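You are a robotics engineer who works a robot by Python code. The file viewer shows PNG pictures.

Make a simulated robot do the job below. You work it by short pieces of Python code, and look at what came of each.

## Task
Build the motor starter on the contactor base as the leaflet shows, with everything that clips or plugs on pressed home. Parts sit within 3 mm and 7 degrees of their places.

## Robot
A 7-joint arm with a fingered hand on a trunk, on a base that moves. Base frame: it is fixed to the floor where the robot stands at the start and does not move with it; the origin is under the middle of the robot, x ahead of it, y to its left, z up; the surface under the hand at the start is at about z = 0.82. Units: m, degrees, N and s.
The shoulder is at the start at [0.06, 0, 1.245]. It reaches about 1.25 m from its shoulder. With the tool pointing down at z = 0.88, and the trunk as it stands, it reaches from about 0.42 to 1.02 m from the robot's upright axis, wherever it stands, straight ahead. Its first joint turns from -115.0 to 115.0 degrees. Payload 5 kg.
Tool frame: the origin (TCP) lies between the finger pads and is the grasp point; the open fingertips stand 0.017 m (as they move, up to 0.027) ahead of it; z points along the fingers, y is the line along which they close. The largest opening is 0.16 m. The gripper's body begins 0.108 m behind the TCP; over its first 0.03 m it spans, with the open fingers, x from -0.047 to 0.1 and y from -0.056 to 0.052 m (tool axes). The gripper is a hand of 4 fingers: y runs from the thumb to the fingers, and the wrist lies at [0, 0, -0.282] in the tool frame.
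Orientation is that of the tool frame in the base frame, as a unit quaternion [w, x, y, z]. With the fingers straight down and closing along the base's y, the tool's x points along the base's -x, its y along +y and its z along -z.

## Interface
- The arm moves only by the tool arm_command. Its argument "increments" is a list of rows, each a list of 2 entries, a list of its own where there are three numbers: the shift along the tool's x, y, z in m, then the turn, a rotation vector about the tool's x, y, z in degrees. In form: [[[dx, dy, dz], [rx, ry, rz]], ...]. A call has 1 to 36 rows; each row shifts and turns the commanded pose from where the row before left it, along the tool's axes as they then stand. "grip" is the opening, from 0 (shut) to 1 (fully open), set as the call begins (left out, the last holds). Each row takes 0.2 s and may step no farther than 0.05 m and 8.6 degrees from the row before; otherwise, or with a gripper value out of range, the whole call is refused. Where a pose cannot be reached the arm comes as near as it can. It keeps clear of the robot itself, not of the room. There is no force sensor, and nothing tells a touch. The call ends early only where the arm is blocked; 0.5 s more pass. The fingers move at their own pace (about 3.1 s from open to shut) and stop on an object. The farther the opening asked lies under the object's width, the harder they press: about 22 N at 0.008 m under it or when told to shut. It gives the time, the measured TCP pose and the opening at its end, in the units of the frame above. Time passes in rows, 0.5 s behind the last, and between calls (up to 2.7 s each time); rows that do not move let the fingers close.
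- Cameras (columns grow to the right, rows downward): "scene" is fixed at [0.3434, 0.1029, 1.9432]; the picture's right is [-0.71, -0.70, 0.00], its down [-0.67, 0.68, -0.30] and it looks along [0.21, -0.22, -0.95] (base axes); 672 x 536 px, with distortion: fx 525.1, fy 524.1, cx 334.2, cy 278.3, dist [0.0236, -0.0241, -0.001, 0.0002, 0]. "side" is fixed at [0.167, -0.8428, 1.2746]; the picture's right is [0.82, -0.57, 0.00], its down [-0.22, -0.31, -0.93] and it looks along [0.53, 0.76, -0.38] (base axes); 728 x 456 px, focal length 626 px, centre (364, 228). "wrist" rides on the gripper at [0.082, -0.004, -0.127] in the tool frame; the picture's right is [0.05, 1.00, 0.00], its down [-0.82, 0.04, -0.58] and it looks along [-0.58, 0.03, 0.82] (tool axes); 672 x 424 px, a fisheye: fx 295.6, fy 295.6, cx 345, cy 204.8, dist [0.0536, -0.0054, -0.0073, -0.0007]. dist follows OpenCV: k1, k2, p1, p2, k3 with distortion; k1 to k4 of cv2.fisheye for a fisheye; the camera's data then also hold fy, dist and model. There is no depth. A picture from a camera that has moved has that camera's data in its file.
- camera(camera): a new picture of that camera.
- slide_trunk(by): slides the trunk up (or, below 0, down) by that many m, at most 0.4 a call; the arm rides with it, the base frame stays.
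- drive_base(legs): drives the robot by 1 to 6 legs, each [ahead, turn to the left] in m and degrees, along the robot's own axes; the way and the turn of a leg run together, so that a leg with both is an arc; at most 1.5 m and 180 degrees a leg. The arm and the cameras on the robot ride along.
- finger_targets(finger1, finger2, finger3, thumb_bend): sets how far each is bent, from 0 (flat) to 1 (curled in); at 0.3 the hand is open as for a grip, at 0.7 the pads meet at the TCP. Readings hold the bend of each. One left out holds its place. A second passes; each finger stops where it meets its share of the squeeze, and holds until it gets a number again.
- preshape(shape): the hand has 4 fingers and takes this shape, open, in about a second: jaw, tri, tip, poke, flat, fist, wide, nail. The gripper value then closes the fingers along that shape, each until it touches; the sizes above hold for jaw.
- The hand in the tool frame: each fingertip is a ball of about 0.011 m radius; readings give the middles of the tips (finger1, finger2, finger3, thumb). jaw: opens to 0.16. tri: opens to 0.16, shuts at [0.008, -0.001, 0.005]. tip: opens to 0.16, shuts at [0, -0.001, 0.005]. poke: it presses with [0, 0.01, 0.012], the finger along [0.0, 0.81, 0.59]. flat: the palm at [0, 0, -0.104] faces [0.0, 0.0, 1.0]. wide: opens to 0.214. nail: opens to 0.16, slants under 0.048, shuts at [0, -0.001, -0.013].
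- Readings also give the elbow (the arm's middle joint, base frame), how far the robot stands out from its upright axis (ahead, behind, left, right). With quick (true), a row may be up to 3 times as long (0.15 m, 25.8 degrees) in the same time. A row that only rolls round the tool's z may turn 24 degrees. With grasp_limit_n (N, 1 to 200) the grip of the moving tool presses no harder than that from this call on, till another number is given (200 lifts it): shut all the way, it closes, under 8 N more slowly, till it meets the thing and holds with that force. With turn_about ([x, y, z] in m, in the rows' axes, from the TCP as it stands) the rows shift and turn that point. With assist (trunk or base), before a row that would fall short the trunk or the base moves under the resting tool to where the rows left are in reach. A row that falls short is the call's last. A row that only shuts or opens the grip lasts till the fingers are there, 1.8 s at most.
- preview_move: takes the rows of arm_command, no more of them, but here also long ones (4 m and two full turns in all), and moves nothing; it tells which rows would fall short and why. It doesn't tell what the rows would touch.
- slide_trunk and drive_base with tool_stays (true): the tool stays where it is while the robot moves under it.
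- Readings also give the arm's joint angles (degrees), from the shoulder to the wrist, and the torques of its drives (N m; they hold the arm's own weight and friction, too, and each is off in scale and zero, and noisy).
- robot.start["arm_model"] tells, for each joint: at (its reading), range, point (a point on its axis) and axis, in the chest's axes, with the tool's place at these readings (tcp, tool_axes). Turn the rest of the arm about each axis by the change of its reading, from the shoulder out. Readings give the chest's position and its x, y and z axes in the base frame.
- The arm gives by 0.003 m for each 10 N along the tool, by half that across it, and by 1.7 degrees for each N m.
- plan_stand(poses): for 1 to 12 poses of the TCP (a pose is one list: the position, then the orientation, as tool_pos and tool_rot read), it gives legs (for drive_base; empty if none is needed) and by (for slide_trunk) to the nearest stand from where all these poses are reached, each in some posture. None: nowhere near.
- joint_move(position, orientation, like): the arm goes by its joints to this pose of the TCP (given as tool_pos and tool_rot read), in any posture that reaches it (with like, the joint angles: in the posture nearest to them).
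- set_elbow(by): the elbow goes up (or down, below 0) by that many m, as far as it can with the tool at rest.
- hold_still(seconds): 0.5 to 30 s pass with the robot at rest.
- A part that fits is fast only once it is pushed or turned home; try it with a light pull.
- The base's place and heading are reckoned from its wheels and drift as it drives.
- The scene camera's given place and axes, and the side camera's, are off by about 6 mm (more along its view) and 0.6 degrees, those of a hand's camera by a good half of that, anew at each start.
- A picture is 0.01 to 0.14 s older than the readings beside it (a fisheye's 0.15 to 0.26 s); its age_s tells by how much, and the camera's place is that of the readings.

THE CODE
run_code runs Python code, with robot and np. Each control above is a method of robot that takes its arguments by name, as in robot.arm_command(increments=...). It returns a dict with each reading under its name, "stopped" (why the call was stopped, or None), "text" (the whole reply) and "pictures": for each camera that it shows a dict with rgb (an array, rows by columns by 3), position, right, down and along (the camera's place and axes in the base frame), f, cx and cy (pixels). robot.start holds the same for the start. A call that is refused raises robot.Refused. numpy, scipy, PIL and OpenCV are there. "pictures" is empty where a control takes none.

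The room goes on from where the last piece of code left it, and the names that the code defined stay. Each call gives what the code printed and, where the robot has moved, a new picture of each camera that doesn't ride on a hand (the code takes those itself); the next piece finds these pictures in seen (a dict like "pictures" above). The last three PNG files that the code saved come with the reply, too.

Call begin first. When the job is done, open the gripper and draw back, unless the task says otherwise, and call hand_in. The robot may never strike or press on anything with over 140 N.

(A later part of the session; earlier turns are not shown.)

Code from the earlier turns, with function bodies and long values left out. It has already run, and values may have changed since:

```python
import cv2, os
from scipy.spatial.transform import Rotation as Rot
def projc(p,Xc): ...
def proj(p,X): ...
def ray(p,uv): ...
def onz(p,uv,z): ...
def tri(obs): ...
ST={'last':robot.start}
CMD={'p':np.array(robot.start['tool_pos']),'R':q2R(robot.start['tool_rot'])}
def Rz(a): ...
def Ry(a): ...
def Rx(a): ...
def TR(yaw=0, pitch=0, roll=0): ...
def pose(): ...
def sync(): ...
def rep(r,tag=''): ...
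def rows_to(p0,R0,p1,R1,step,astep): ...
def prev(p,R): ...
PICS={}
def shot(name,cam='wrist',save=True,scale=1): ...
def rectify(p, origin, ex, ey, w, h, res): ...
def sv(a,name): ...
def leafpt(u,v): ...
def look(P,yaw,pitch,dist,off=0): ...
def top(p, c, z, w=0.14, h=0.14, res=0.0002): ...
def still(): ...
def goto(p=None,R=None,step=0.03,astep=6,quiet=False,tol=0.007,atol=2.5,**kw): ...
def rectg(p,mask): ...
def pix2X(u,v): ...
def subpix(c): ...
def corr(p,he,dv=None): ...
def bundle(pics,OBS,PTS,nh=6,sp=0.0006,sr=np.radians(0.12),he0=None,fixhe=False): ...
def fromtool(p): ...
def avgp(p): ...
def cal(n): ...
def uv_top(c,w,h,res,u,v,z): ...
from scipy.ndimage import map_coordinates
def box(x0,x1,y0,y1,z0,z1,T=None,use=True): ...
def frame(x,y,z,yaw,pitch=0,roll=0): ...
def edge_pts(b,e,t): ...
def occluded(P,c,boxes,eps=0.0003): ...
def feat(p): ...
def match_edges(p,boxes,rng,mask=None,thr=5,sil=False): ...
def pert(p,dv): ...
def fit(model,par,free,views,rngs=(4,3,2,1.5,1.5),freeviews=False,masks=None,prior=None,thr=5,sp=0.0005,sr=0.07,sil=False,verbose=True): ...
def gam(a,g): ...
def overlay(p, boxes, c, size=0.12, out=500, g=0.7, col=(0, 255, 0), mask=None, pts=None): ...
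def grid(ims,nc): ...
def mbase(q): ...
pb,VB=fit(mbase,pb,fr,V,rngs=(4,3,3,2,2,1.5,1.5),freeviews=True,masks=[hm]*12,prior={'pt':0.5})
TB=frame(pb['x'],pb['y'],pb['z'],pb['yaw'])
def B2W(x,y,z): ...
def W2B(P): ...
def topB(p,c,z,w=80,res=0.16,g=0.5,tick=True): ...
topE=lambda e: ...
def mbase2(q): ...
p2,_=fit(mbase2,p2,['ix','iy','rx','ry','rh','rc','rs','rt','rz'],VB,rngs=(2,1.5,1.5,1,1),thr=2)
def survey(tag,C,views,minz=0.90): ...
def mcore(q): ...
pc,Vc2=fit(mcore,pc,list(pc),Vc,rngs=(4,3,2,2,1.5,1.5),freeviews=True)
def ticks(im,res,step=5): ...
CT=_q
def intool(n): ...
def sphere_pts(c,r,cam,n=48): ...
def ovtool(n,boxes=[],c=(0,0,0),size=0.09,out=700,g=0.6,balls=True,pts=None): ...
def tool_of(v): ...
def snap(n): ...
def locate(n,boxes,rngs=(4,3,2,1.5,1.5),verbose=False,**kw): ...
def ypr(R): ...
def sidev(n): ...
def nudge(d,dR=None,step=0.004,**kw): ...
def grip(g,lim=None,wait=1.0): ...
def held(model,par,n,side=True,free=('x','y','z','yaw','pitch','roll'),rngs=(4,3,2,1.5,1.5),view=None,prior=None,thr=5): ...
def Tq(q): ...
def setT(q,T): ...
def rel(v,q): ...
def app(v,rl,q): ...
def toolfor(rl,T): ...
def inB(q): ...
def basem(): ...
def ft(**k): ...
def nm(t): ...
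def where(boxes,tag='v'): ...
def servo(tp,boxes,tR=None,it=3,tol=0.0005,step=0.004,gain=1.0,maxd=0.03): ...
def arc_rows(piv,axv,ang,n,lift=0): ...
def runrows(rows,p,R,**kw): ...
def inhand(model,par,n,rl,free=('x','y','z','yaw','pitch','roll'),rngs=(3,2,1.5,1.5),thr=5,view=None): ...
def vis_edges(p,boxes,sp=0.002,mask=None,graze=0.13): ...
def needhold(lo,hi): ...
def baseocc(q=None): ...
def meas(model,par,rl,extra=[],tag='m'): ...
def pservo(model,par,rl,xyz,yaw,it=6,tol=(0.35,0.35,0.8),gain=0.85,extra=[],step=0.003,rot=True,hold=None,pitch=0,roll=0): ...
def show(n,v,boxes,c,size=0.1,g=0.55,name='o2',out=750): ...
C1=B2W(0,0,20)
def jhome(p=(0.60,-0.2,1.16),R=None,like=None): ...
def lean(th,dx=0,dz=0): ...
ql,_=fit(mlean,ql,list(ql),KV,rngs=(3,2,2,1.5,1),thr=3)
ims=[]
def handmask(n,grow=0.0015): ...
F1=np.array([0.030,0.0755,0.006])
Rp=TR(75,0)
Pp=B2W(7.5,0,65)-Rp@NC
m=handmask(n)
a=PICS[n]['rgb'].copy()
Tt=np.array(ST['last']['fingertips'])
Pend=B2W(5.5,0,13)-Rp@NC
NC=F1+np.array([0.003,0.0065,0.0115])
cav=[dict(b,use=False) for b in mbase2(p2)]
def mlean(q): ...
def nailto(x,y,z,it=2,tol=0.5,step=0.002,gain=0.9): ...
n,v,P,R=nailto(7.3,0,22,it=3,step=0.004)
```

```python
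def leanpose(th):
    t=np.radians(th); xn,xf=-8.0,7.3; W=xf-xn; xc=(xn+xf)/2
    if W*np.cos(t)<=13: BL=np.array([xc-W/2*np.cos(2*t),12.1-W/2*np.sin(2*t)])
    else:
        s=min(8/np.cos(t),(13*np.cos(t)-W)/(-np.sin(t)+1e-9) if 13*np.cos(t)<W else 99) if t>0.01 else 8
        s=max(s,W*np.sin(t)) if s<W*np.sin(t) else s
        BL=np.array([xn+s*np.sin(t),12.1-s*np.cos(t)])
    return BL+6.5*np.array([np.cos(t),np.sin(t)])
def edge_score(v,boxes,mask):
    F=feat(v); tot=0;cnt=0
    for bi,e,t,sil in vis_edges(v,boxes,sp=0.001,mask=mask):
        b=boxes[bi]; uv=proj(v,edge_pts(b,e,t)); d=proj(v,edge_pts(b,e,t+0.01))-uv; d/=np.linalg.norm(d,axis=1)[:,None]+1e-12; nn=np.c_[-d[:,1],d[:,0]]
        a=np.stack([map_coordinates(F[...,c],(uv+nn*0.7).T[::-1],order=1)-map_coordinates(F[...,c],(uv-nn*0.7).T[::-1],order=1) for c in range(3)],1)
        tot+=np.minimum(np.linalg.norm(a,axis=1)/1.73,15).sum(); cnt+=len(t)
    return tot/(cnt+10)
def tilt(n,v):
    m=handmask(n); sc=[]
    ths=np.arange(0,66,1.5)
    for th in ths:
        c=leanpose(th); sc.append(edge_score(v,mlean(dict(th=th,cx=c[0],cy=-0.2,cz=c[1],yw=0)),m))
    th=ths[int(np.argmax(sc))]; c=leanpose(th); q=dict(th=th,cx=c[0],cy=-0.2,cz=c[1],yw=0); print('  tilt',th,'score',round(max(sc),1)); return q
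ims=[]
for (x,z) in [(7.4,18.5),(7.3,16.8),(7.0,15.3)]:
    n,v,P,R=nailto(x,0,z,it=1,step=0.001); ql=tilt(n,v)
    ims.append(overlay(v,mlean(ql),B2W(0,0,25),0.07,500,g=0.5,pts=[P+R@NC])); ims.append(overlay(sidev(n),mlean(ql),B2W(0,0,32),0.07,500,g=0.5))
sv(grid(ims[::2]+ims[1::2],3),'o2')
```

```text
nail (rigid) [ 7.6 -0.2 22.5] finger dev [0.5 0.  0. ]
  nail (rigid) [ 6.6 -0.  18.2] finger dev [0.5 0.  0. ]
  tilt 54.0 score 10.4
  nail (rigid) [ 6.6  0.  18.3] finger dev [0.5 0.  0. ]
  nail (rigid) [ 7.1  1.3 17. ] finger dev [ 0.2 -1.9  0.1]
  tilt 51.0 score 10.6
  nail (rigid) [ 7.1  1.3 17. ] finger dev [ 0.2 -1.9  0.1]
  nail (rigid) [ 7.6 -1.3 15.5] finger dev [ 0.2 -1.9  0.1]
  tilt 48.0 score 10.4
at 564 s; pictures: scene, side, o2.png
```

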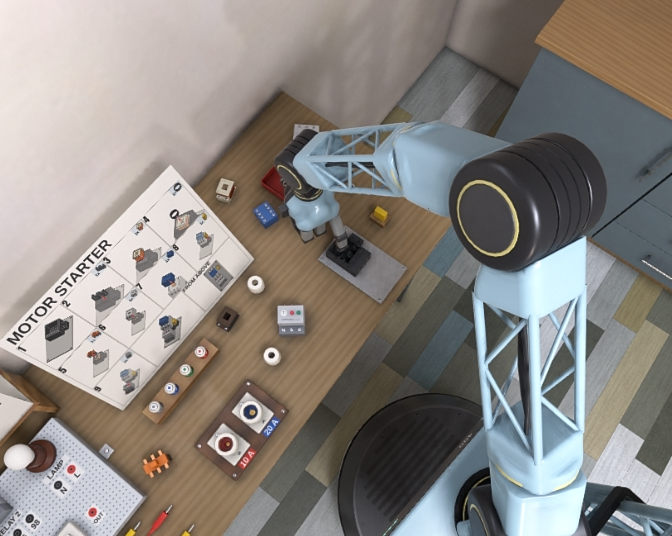

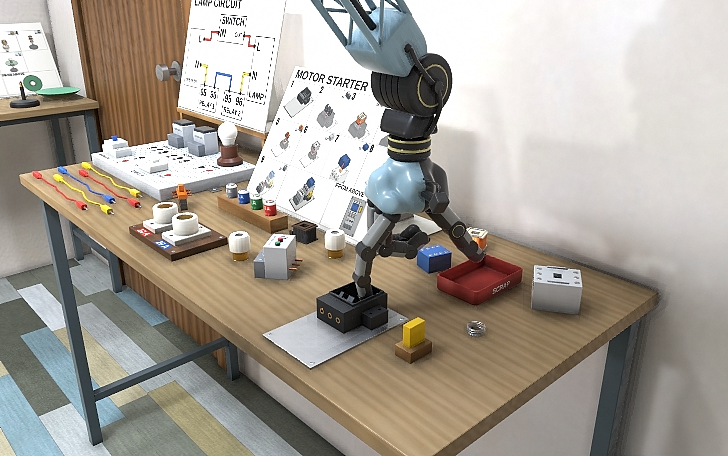

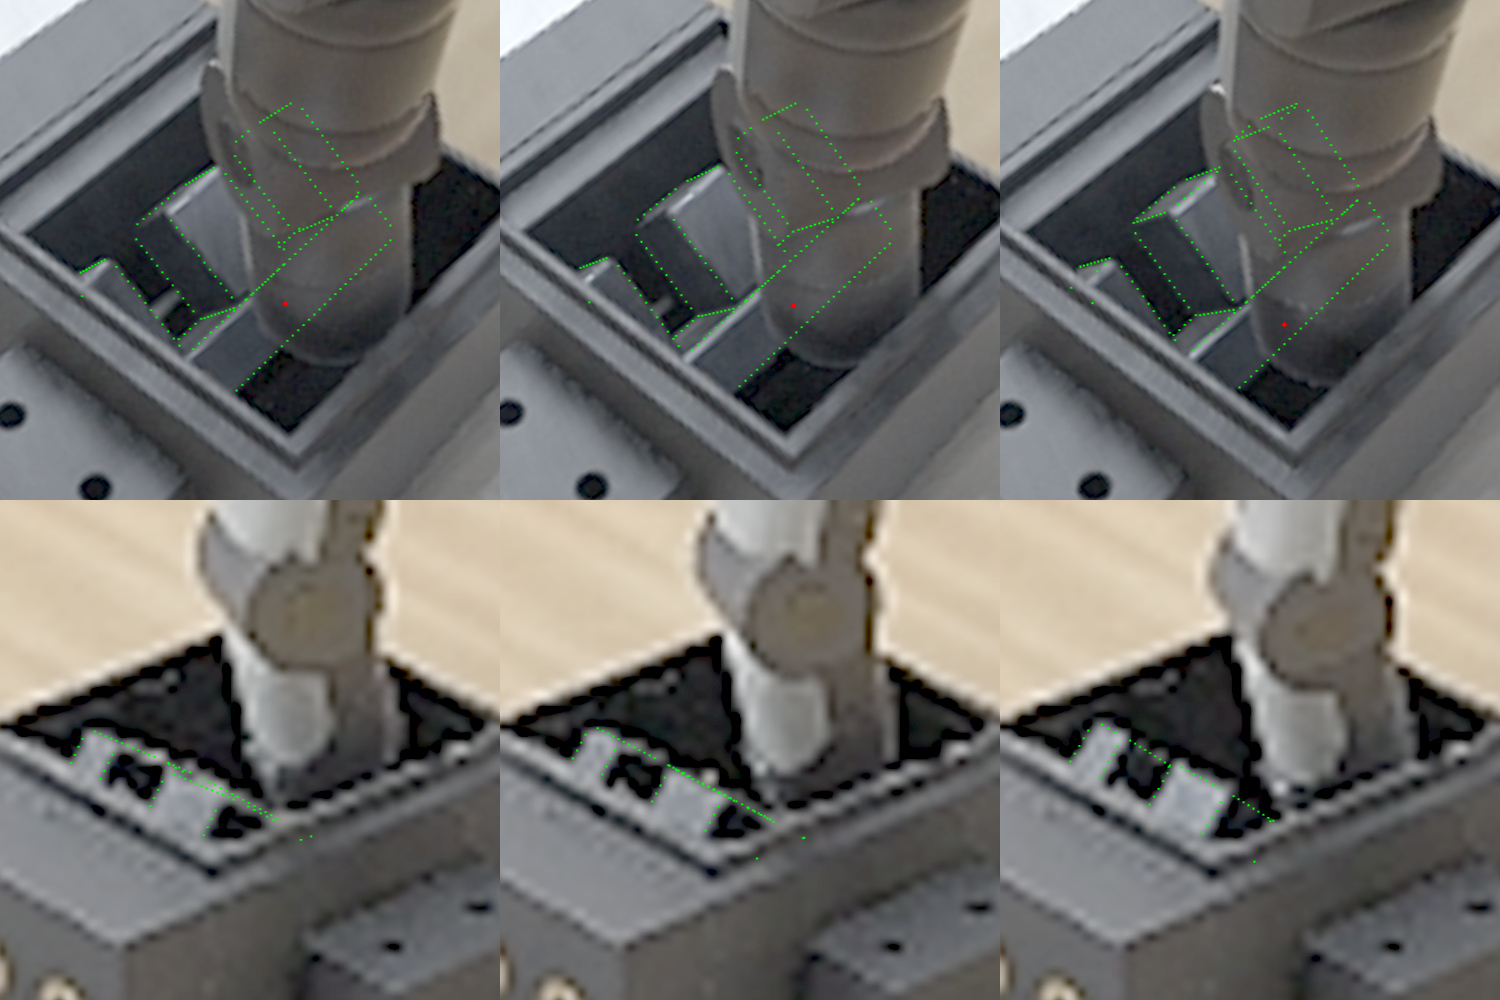

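```python
ims=[]
for (x,z) in [(6.3,14.4),(5.2,13.7),(4.0,13.4)]:
    n,v,P,R=nailto(x,0,z,it=1,step=0.001); ql=tilt(n,v)
    ims.append(overlay(v,mlean(ql),B2W(0,0,25),0.07,500,g=0.5,pts=[P+R@NC])); ims.append(overlay(sidev(n),mlean(ql),B2W(0,0,32),0.07,500,g=0.5))
    if ql['th']<22: break
sv(grid(ims[::2]+ims[1::2],len(ims)//2),'o2')
```

```text
nail (rigid) [ 7.7 -1.4 15.5] finger dev [-0.2  0.5 -0.1]
  nail (rigid) [ 6.5 -0.3 14.9] finger dev [ 0.  -0.7 -1.1]
  tilt 40.5 score 10.3
  nail (rigid) [ 6.4 -0.3 15.5] finger dev [-0.1 -1.6  1.2]
  nail (rigid) [ 5.   0.3 13.4] finger dev [ 0.2 -4.8  1.5]
  tilt 37.5 score 9.2
  nail (rigid) [ 5.4  0.2 12.6] finger dev [ 0.6 -2.  -0.1]
  nail (rigid) [ 4.8  0.7 13.5] finger dev [-0.3 -2.1  0.1]
  tilt 36.0 score 8.9
at 570 s; pictures: scene, side, o2.png
```

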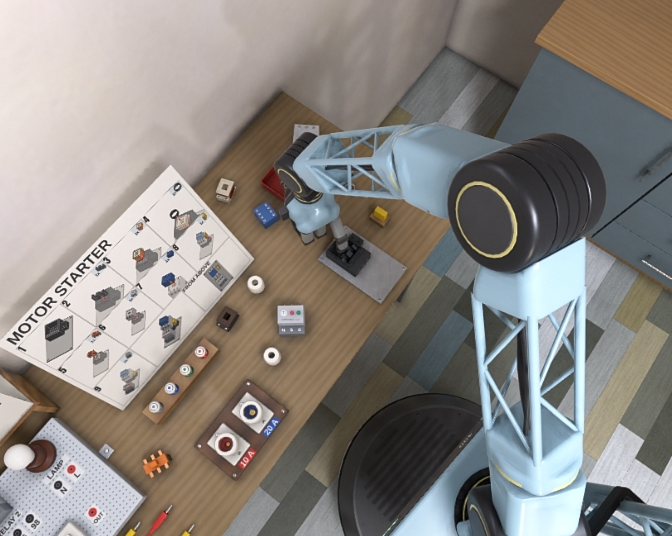

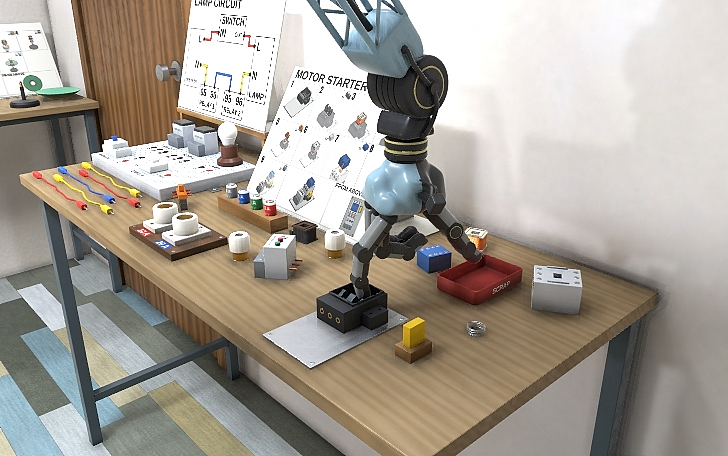

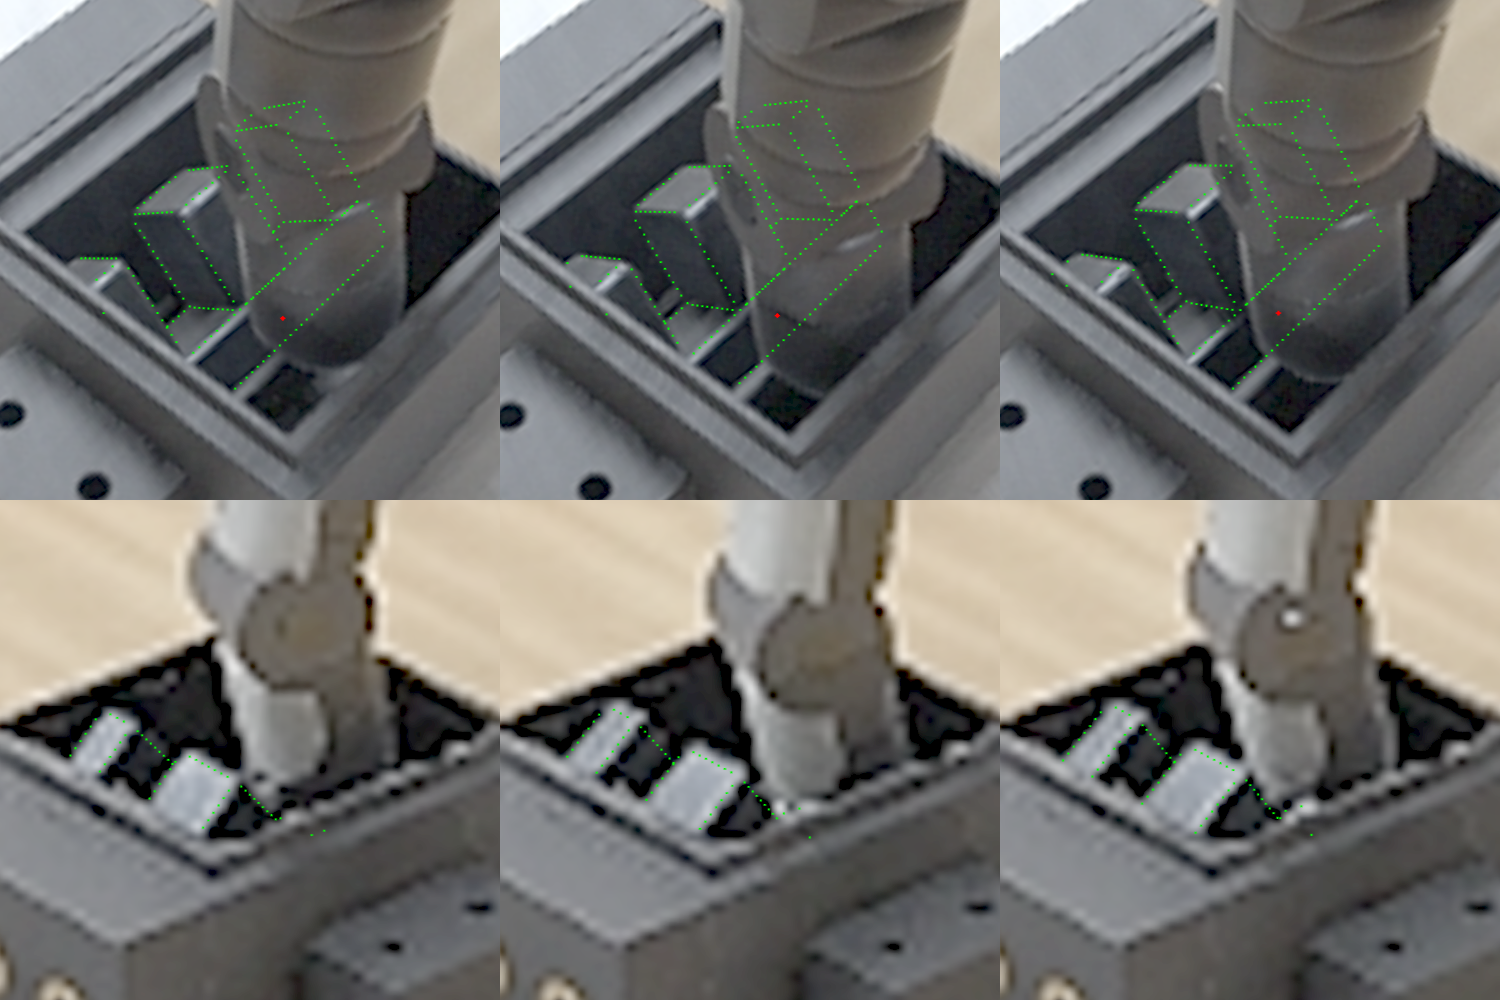

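```python
ims=[]
for k in range(3):
    nudge(TB[0]@np.array([-1.3,-0.2,0])*1e-3,step=0.0007,quiet=True); ST['last']=robot.hold_still(seconds=1)
    n,v,P,R=nailto(0,0,0,it=0); ql=tilt(n,v)
    ims.append(overlay(v,mlean(ql),B2W(0,0,25),0.07,500,g=0.5,pts=[P+R@NC])); ims.append(overlay(sidev(n),mlean(ql),B2W(0,0,32),0.07,500,g=0.5))
    if ql['th']<22: break
sv(grid(ims[::2]+ims[1::2],len(ims)//2),'o2')
```

```text
nail (rigid) [ 4.2  0.7 14. ] finger dev [ 0.4 -3.5  1.4]
  tilt 36.0 score 9.1
  nail (rigid) [ 1.9  1.1 14.3] finger dev [ 0.2 -4.4  0.5]
  tilt 34.5 score 9.7
  nail (rigid) [ 0.7  1.6 14.7] finger dev [ 0.5 -6.   1.1]
  tilt 28.5 score 9.4
at 577 s; pictures: scene, side, o2.png
```

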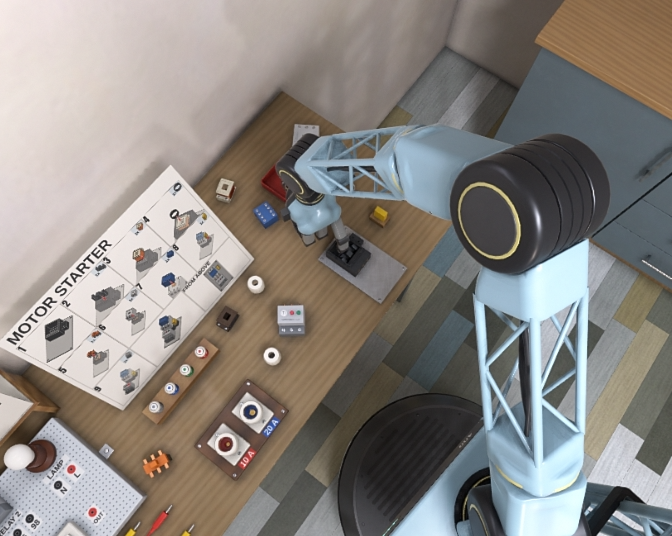

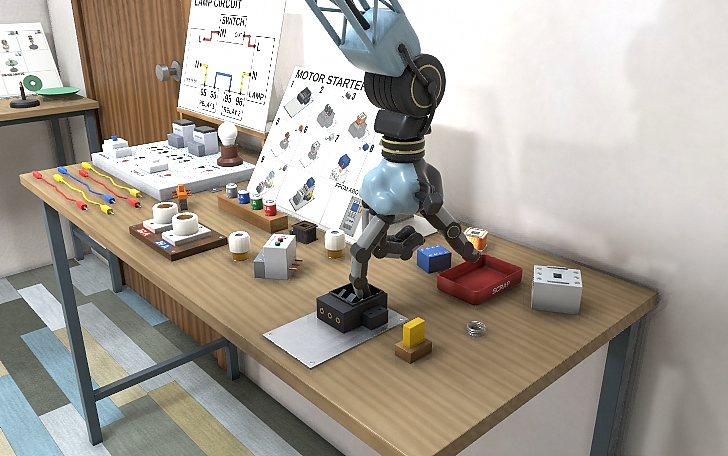

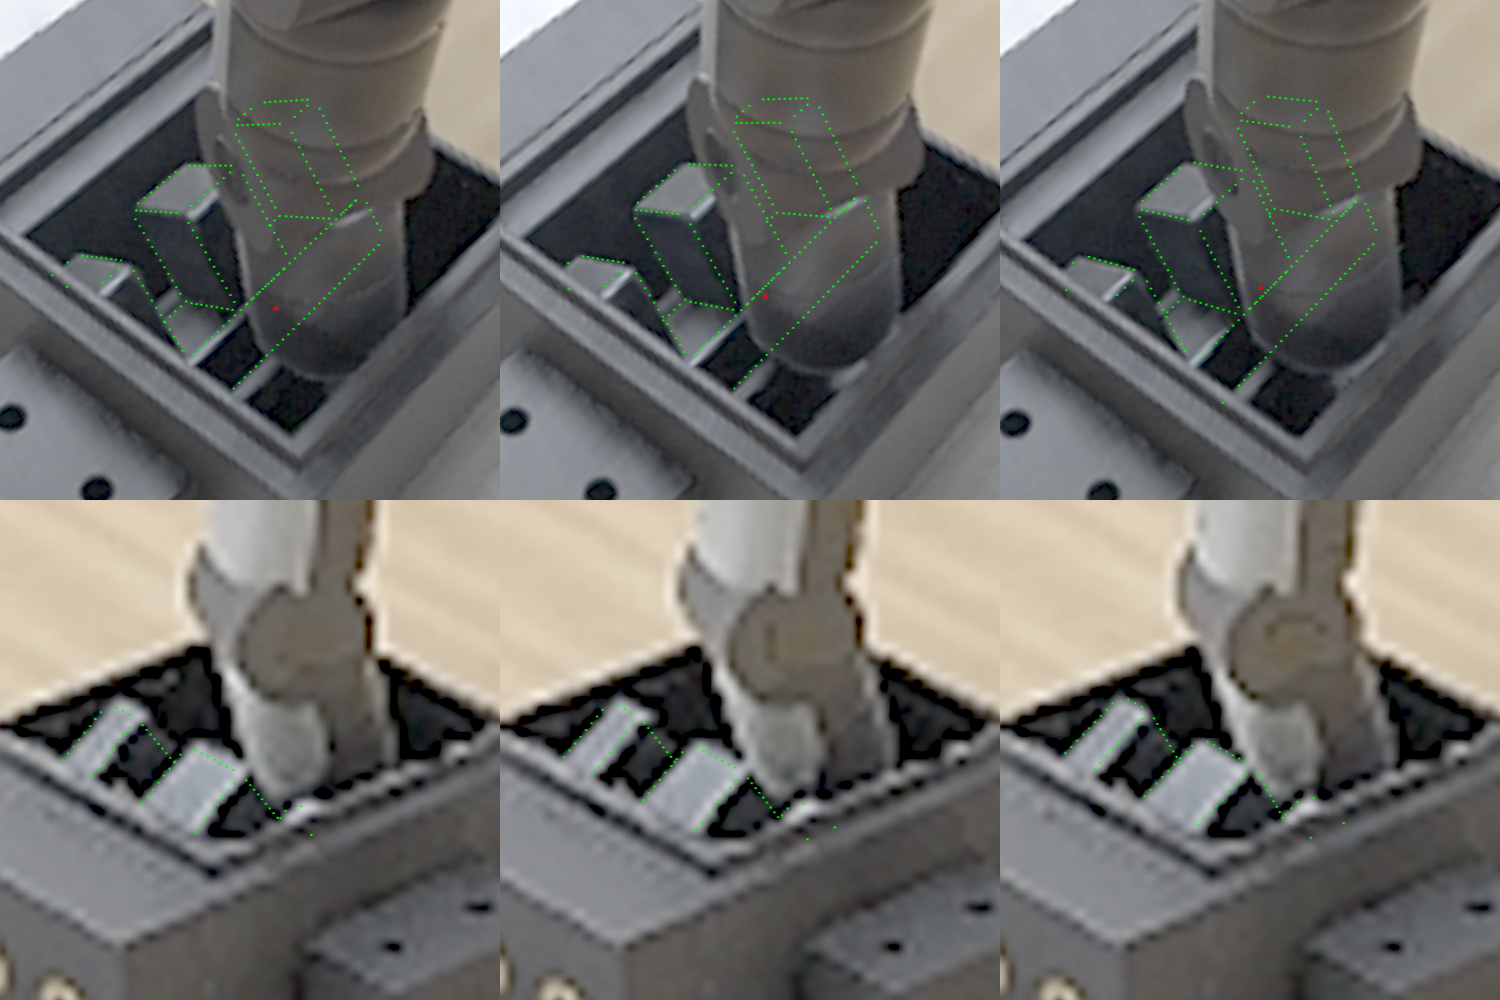

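```python
ims=[]
def rot_about(pt,axis,ang,**kw):
    Q=Rot.from_rotvec(np.array(axis)*np.radians(ang)).as_matrix(); c=pt+(CMD['p']-pose()[0]); return goto(c+Q@(CMD['p']-c),Q@CMD['R'],**kw)
for k in range(3):
    if k==0: nudge(TB[0]@np.array([-0.3,-0.8,-1.3])*1e-3,step=0.0007,quiet=True)
    elif k==1: rot_about(B2W(6,0,13.5),TB[0][:,1],5,step=0.002,astep=1,quiet=True)
    else: nudge(TB[0]@np.array([-1.5,0,-0.3])*1e-3,step=0.0007,quiet=True)
    ST['last']=robot.hold_still(seconds=1)
    n,v,P,R=nailto(0,0,0,it=0); ql=tilt(n,v)
    ims.append(overlay(v,mlean(ql),B2W(0,0,25),0.07,500,g=0.5,pts=[P+R@NC])); ims.append(overlay(sidev(n),mlean(ql),B2W(0,0,32),0.07,500,g=0.5))
    if ql['th']<22: break
sv(grid(ims[::2]+ims[1::2],len(ims)//2),'o2')
```

```text
nail (rigid) [ 1.   1.4 14.4] finger dev [ 0.4 -5.2  0.3]
  tilt 33.0 score 9.5
  nail (rigid) [ 0.8  0.3 14.5] finger dev [ 0.4 -5.2  0.3]
  tilt 27.0 score 9.1
  nail (rigid) [-1.   0.  14.2] finger dev [-0.5 -7.5  0.1]
  tilt 30.0 score 9.6
at 585 s; pictures: scene, side, o2.png
```

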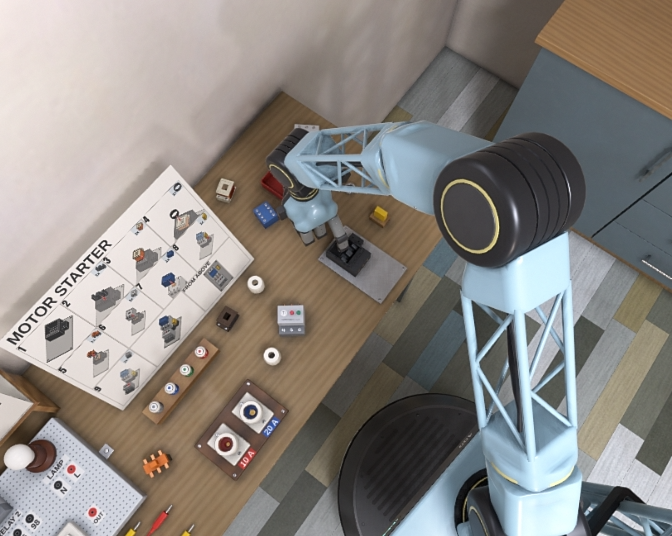

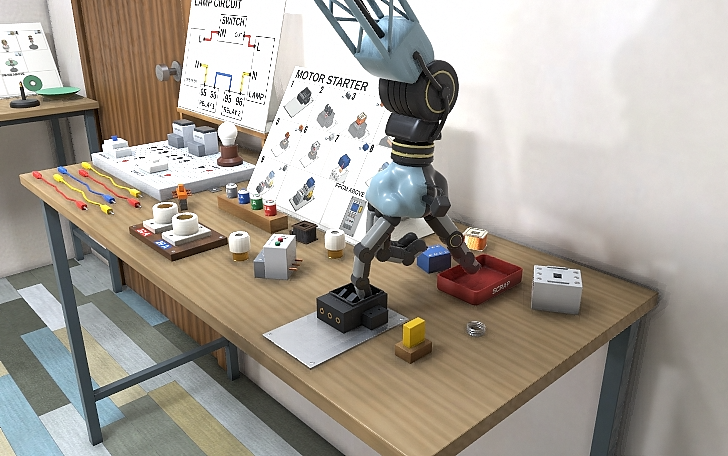

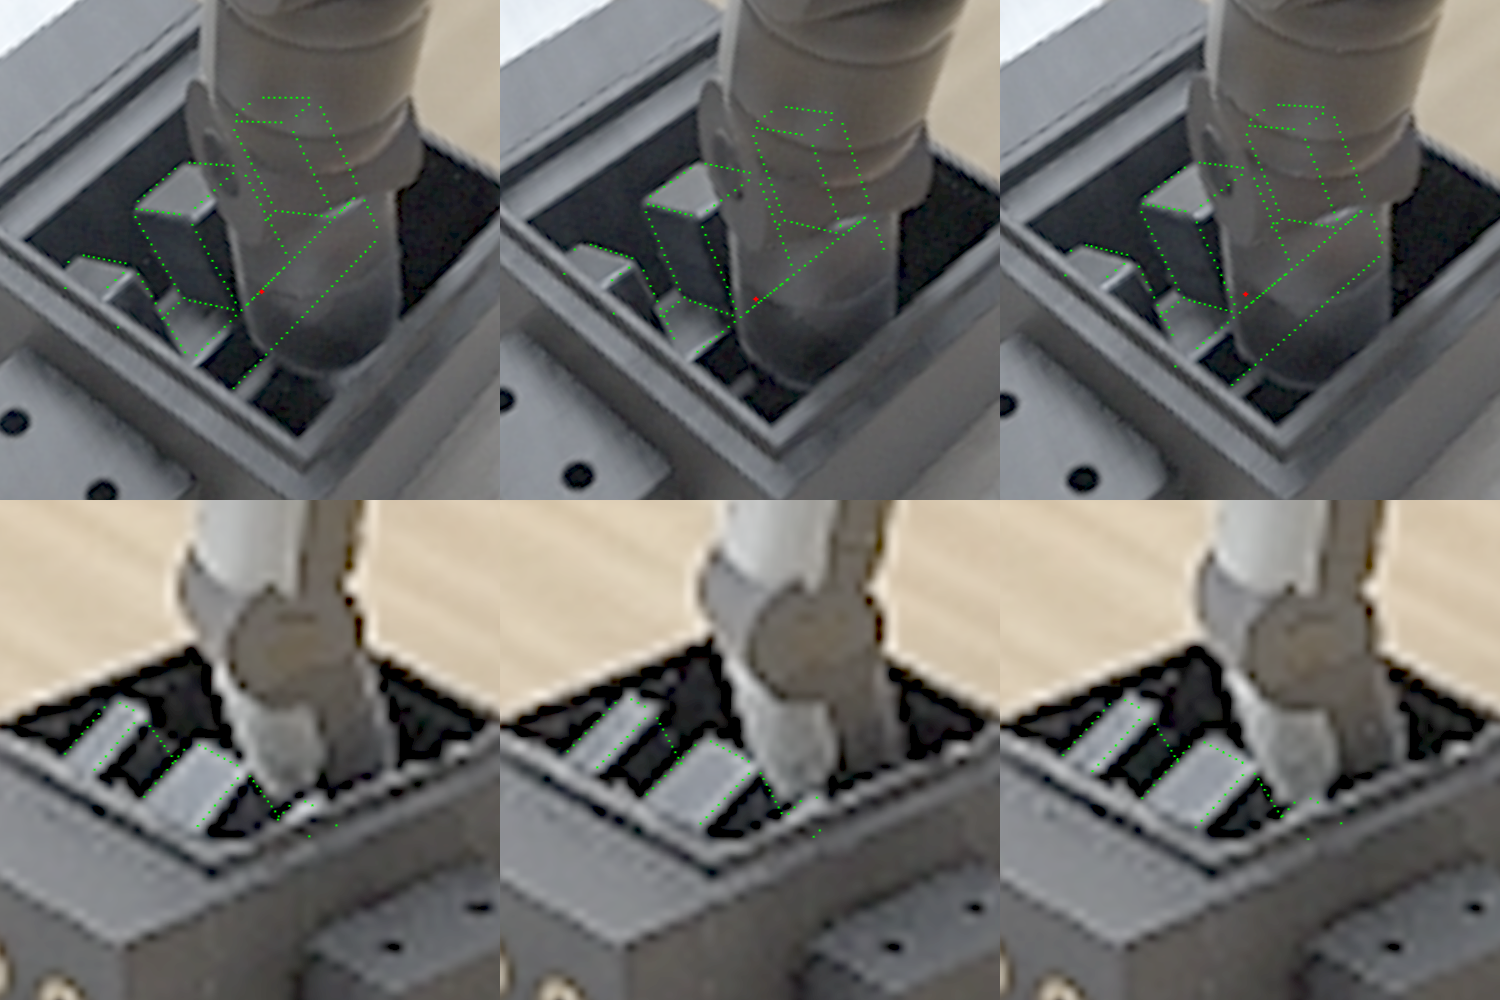

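```python
ims=[]
def tilt2(n,v,q0):
    q,_=fit(mlean,q0,['th','cx','cz'],[v,sidev(n)],rngs=(2,1.5,1),masks=[handmask(n),None],thr=3,prior=dict(th=5,cx=1,cz=1)); return q
for k in range(3):
    nudge(TB[0]@np.array([0.2,0,-1.0])*1e-3,step=0.0005,quiet=True)
    ST['last']=robot.hold_still(seconds=1)
    n,v,P,R=nailto(0,0,0,it=0); ql=tilt(n,v); ql=tilt2(n,v,ql)
    ims.append(overlay(v,mlean(ql),B2W(0,0,25),0.07,500,g=0.5,pts=[P+R@NC])); ims.append(overlay(sidev(n),mlean(ql),B2W(0,0,32),0.07,500,g=0.5))
    if ql['th']<23: break
sv(grid(ims[::2]+ims[1::2],len(ims)//2),'o2')
```

```text
nail (rigid) [-1.6 -0.8 13.7] finger dev [ 0.  -8.6 -0.4]
  tilt 27.0 score 9.3
n 68 med|r| 0.27 th=24.83(1.17) cx=1.32(0.38) cz=7.59(0.27)
  nail (rigid) [-0.9 -1.2 13.3] finger dev [ 0.  -7.6  0.3]
  tilt 30.0 score 9.1
n 69 med|r| 0.3 th=25.89(1.09) cx=1.74(0.42) cz=7.86(0.25)
  nail (rigid) [-1.4 -1.  12.8] finger dev [ 0.6 -8.4  0.3]
  tilt 28.5 score 9.6
n 65 med|r| 0.28 th=25.20(1.13) cx=1.53(0.42) cz=7.68(0.26)
at 592 s; pictures: scene, side, o2.png
```

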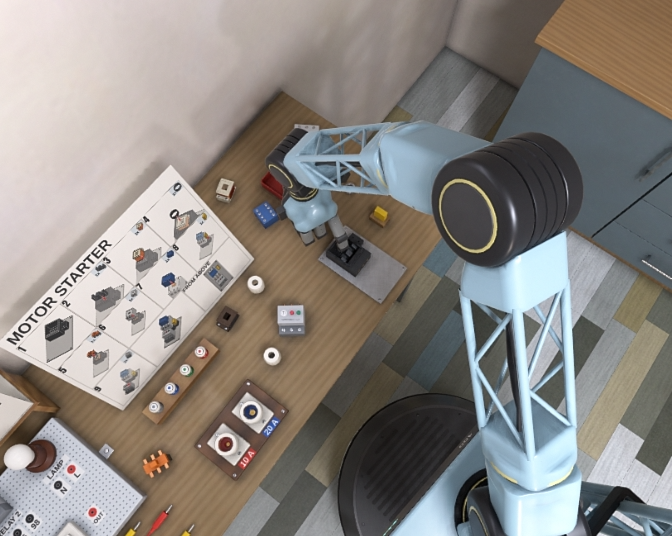

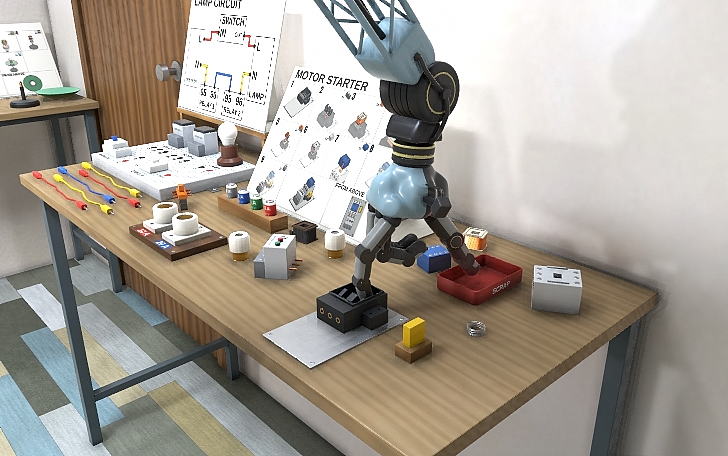

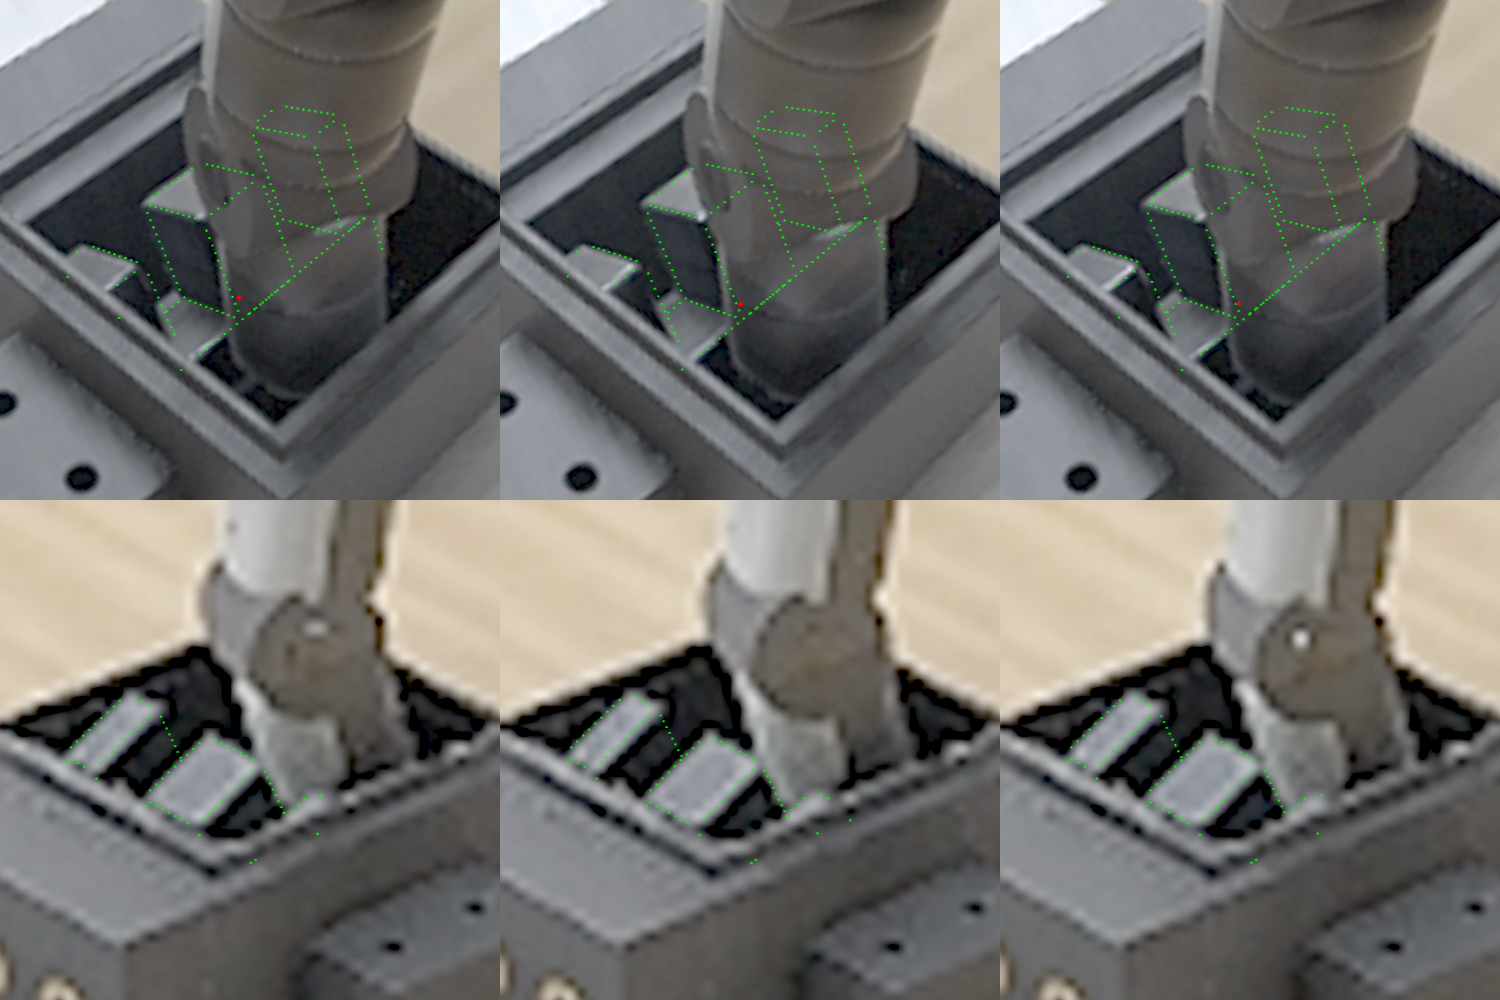

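```python
nudge(TB[0]@np.array([7.5,0,2.5])*1e-3,step=0.001,quiet=True)
n,v,P,R=nailto(0,0,0,it=0); ql=tilt(n,v)
nudge(TB[0]@np.array([1.5,0,6])*1e-3,step=0.002,quiet=True)
n,v,P,R=nailto(0,0,0,it=0); ql=tilt(n,v)
nudge([0,0,0.035],step=0.005,quiet=True)
n,v,P,R=nailto(0,0,0,it=0); ql=tilt(n,v); ql=tilt2(n,v,ql)
show(n,v,mlean(ql),B2W(0,0,28),0.08,g=0.5)
```

```text
nail (rigid) [ 6.4 -2.1 12.5] finger dev [-0.2  0.1 -0.3]
  tilt 25.5 score 9.4
  nail (rigid) [ 7.  -1.6 17.8] finger dev [-0.2  0.1 -0.3]
  tilt 25.5 score 8.3
  nail (rigid) [ 6.5 -1.7 52.3] finger dev [-0.2  0.1 -0.3]
  tilt 28.5 score 11.0
n 106 med|r| 0.25 th=25.37(0.98) cx=1.79(0.35) cz=7.84(0.23)
at 598 s; pictures: scene, side, o2.png
```

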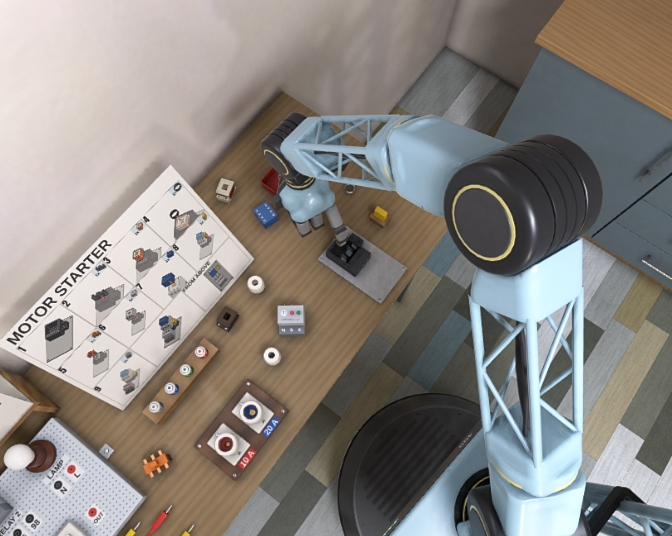

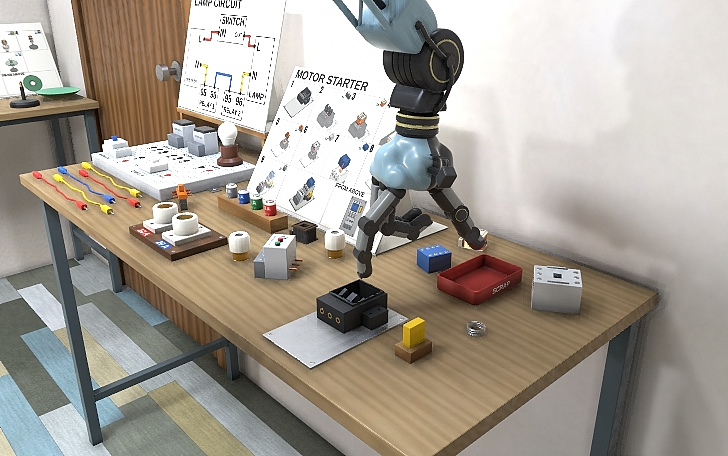

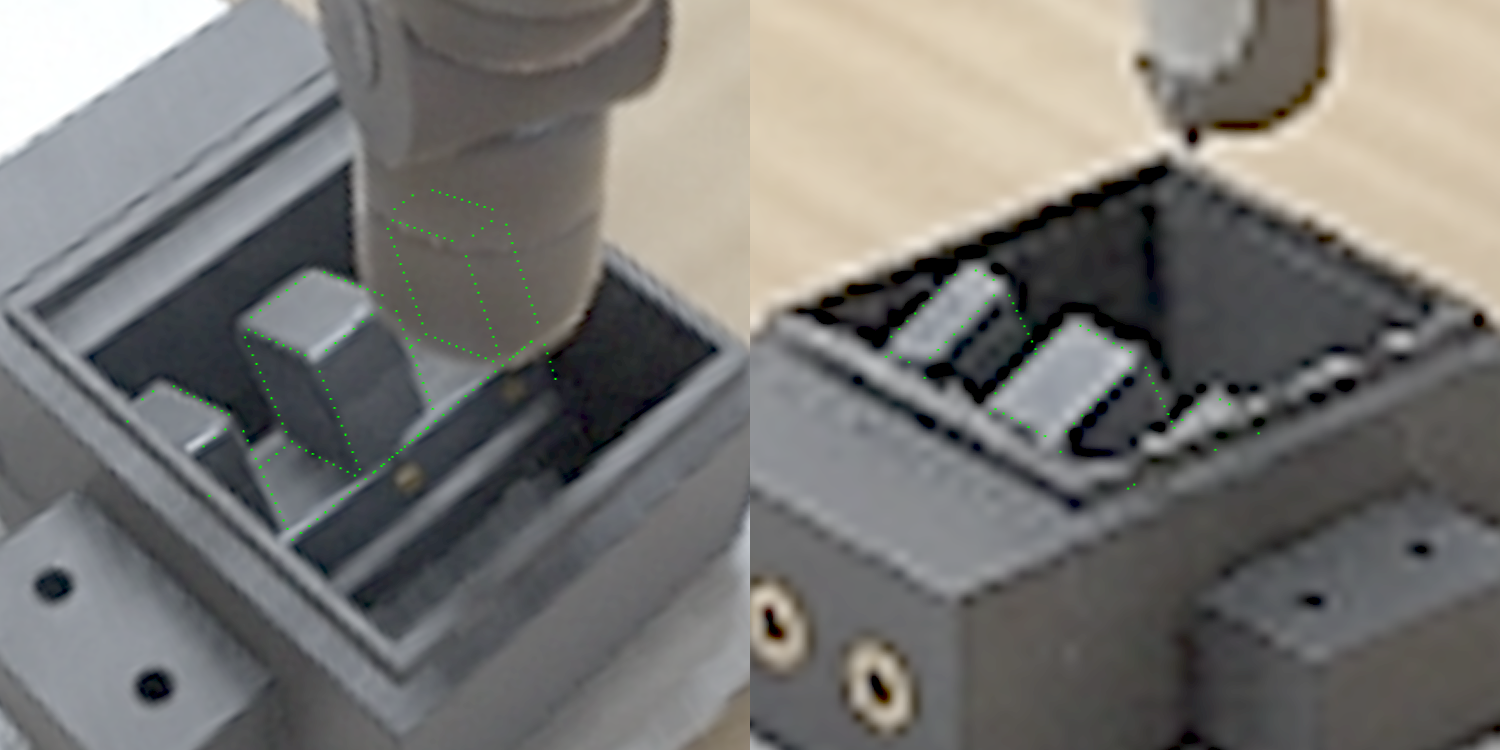

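```python
def ballto(x,y,z,it=2,tol=0.5,step=0.002,gain=0.9):
    for i in range(it+1):
        n,v,P,R=where(mbase(pb)); tip=np.array(ST['last']['fingertips'][0]); N=W2B(P+R@F1); d=np.array([x,y,z])-N
        print('  ball (rigid)',N.round(1),'finger dev',((tip-F1)*1000).round(1))
        if i==it or abs(d).max()<tol: break
        nudge(TB[0]@d*1e-3*(gain if np.linalg.norm(d)<3 else 1),step=step,quiet=True)
    return n,v,P,R
rot_about(B2W(6,0,52),TB[0][:,1],-8,step=0.006,astep=2,quiet=True)
ballto(-11.5,0,50,it=2,step=0.005)
n,v,P,R=ballto(-11.5,0,43,it=2)
ims=[]
for (x,z) in [(-9.5,41.3),(-5,41.3),(1,41.2)]:
    n,v,P,R=ballto(x,0,z,it=1,step=0.001); ql=tilt(n,v)
    ims.append(overlay(v,mlean(ql),B2W(0,0,25),0.07,500,g=0.5,pts=[P+R@F1])); ims.append(overlay(sidev(n),mlean(ql),B2W(0,0,32),0.07,500,g=0.5))
sv(grid(ims[::2]+ims[1::2],len(ims)//2),'o2')
```

```text
ball (rigid) [12.4 -0.8 65.8] finger dev [-0.2  0.1 -0.3]
  ball (rigid) [-12.2  -1.3  49.4] finger dev [-0.2  0.1 -0.3]
  ball (rigid) [-11.5   0.4  50.6] finger dev [-0.2  0.1 -0.3]
  ball (rigid) [-11.5   0.3  50.5] finger dev [-0.2  0.1 -0.3]
  ball (rigid) [-10.7  -1.1  42.2] finger dev [-0.2  0.1 -0.3]
  ball (rigid) [-11.1   1.1  43.2] finger dev [-0.2  0.1 -0.3]
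  ball (rigid) [-11.    1.1  43.1] finger dev [-0.2  0.1 -0.3]
  ball (rigid) [-10.4   0.2  42. ] finger dev [-0.2  0.1 -0.3]
  tilt 24.0 score 7.0
  ball (rigid) [-10.4   0.2  42. ] finger dev [-0.2  0.1 -0.3]
  ball (rigid) [-5.7 -0.5 40.8] finger dev [-0.6 -1.5  0.1]
  tilt 0.0 score 5.8
  ball (rigid) [-5.8 -0.5 40.9] finger dev [-0.6 -1.5  0.1]
  ball (rigid) [ 1.1 -0.3 41.3] finger dev [ 0.2 -0.4 -0.4]
  tilt 4.5 score 6.2
at 613 s; pictures: scene, side, o2.png
```

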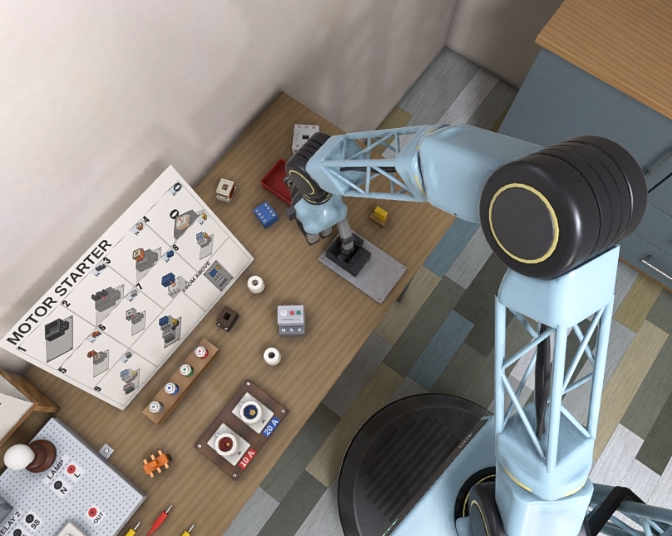

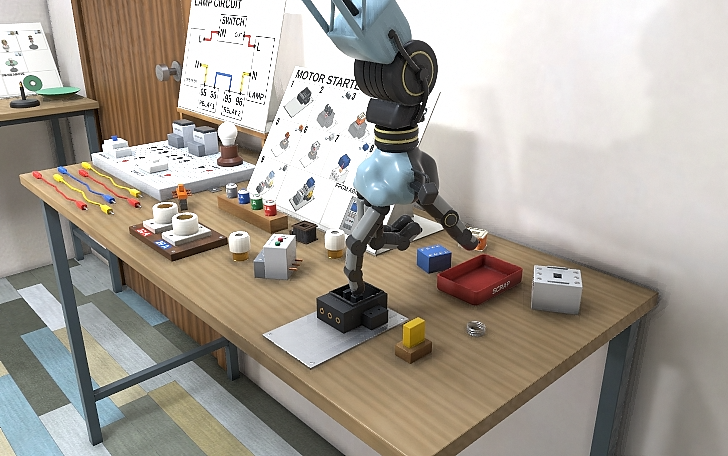

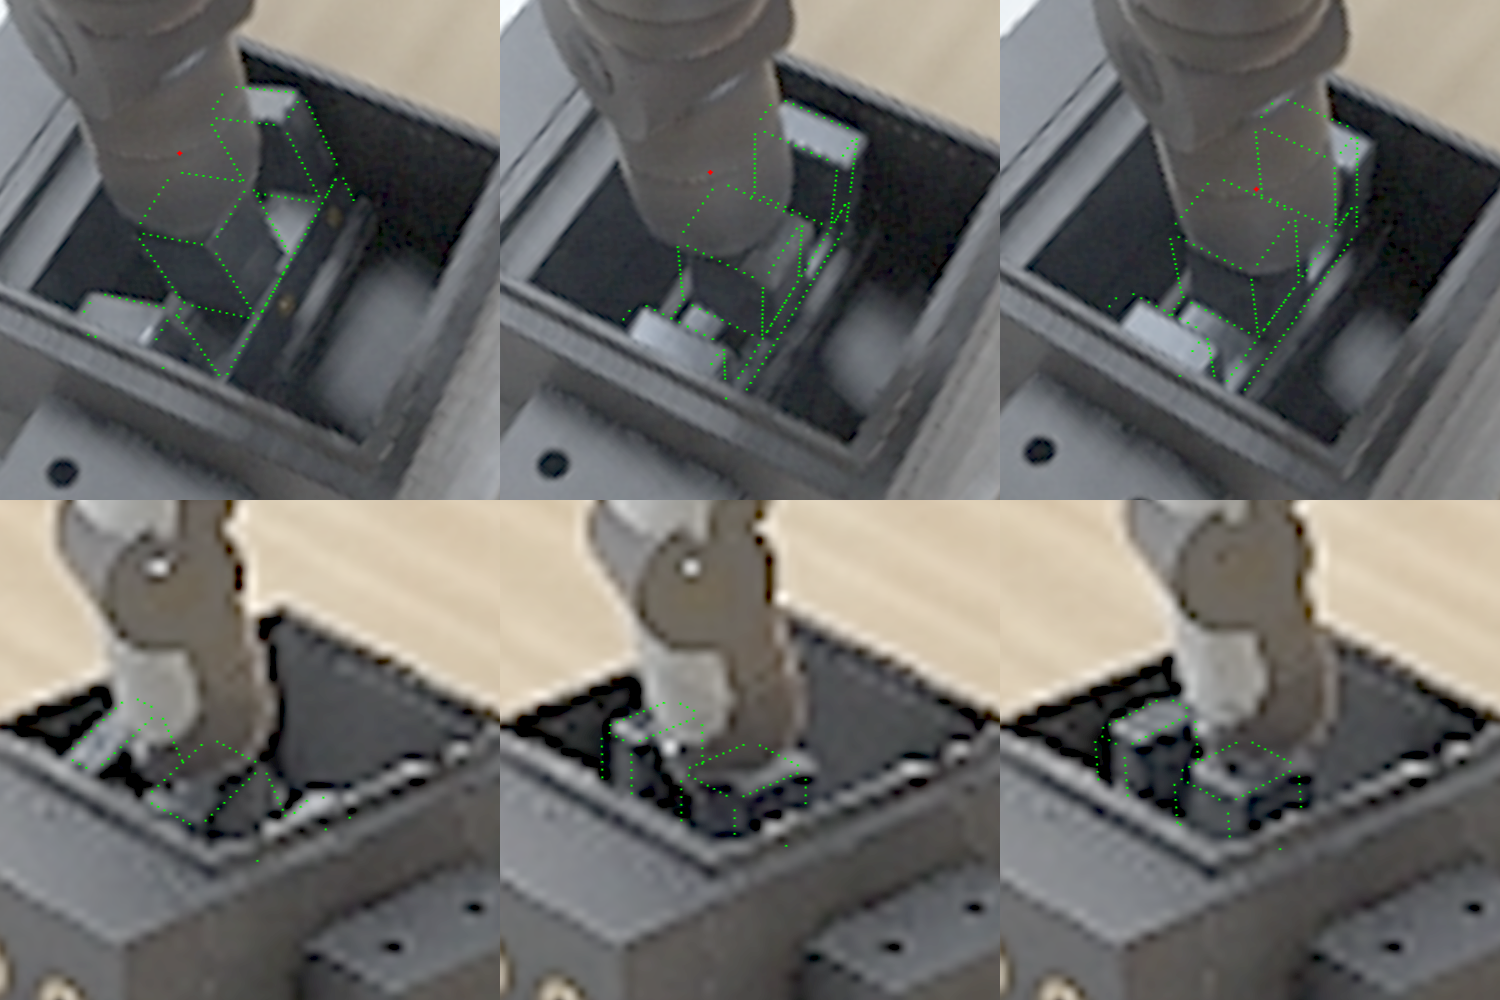

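```python
nudge([0,0,0.03],step=0.005); nudge([-0.04,0,0.06],step=0.02)
goto([0.6,-0.2,0.99],TR(7.6,0),astep=8)
robot.preshape(shape='jaw'); ST['last']=robot.hold_still(seconds=6); print(ST['last']['fingertips'])
def baseviews(tag,C,views,extra=[]):
    ns=[]
    for y,pt,d in views:
        P,R=look(C,y,pt,d); goto(P,R,astep=8,quiet=True); n=nm(tag); snap(n); ns.append(n)
    return ns,[locate(n,mbase(pb)+extra) for n in ns]
kn,KV=baseviews('k',C1,[(7.6,-35,0.235),(7.6,-12,0.235),(-82.4,-30,0.235),(-82.4,-10,0.235)])
ql=dict(th=0,cx=0.3,cy=-0.2,cz=5,yw=0)
ql,_=fit(mlean,ql,list(ql),KV,rngs=(3,2,2,1.5,1),thr=3)
sv(grid([overlay(v,mlean(ql),C1,0.07,600,g=0.5) for v in KV],2),'o')
```

```text
t 614.8 pos [ 0.6863 -0.1869  0.9043] err mm [-0.8 -1.1 -4. ] rot err [0.04 0.14 0.21] w 0.1813 stop None
 t 616.0 pos [ 0.6451 -0.1864  0.9648] err mm [-2.  -0.6 -3.5] rot err [-0.07 -0.09  0.2 ] w 0.1813 stop None
 t 618.3 pos [ 0.5992 -0.2013  0.9874] err mm [-0.8 -1.3 -2.6] rot err [ 0.24 -0.21 -0.03] w 0.1812 stop None
[[0.0303, 0.0903, 0.0055], [0.0, 0.0909, 0.0067], [-0.0303, 0.0896, 0.0066], [0.0002, -0.0927, 0.0042]]
n 344 med|r| 0.27 th=-0.44(0.32) cx=0.07(0.10) cy=-0.46(0.06) cz=4.48(0.19) yw=0.33(0.18)
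at 634 s; pictures: scene, side, o.png
```

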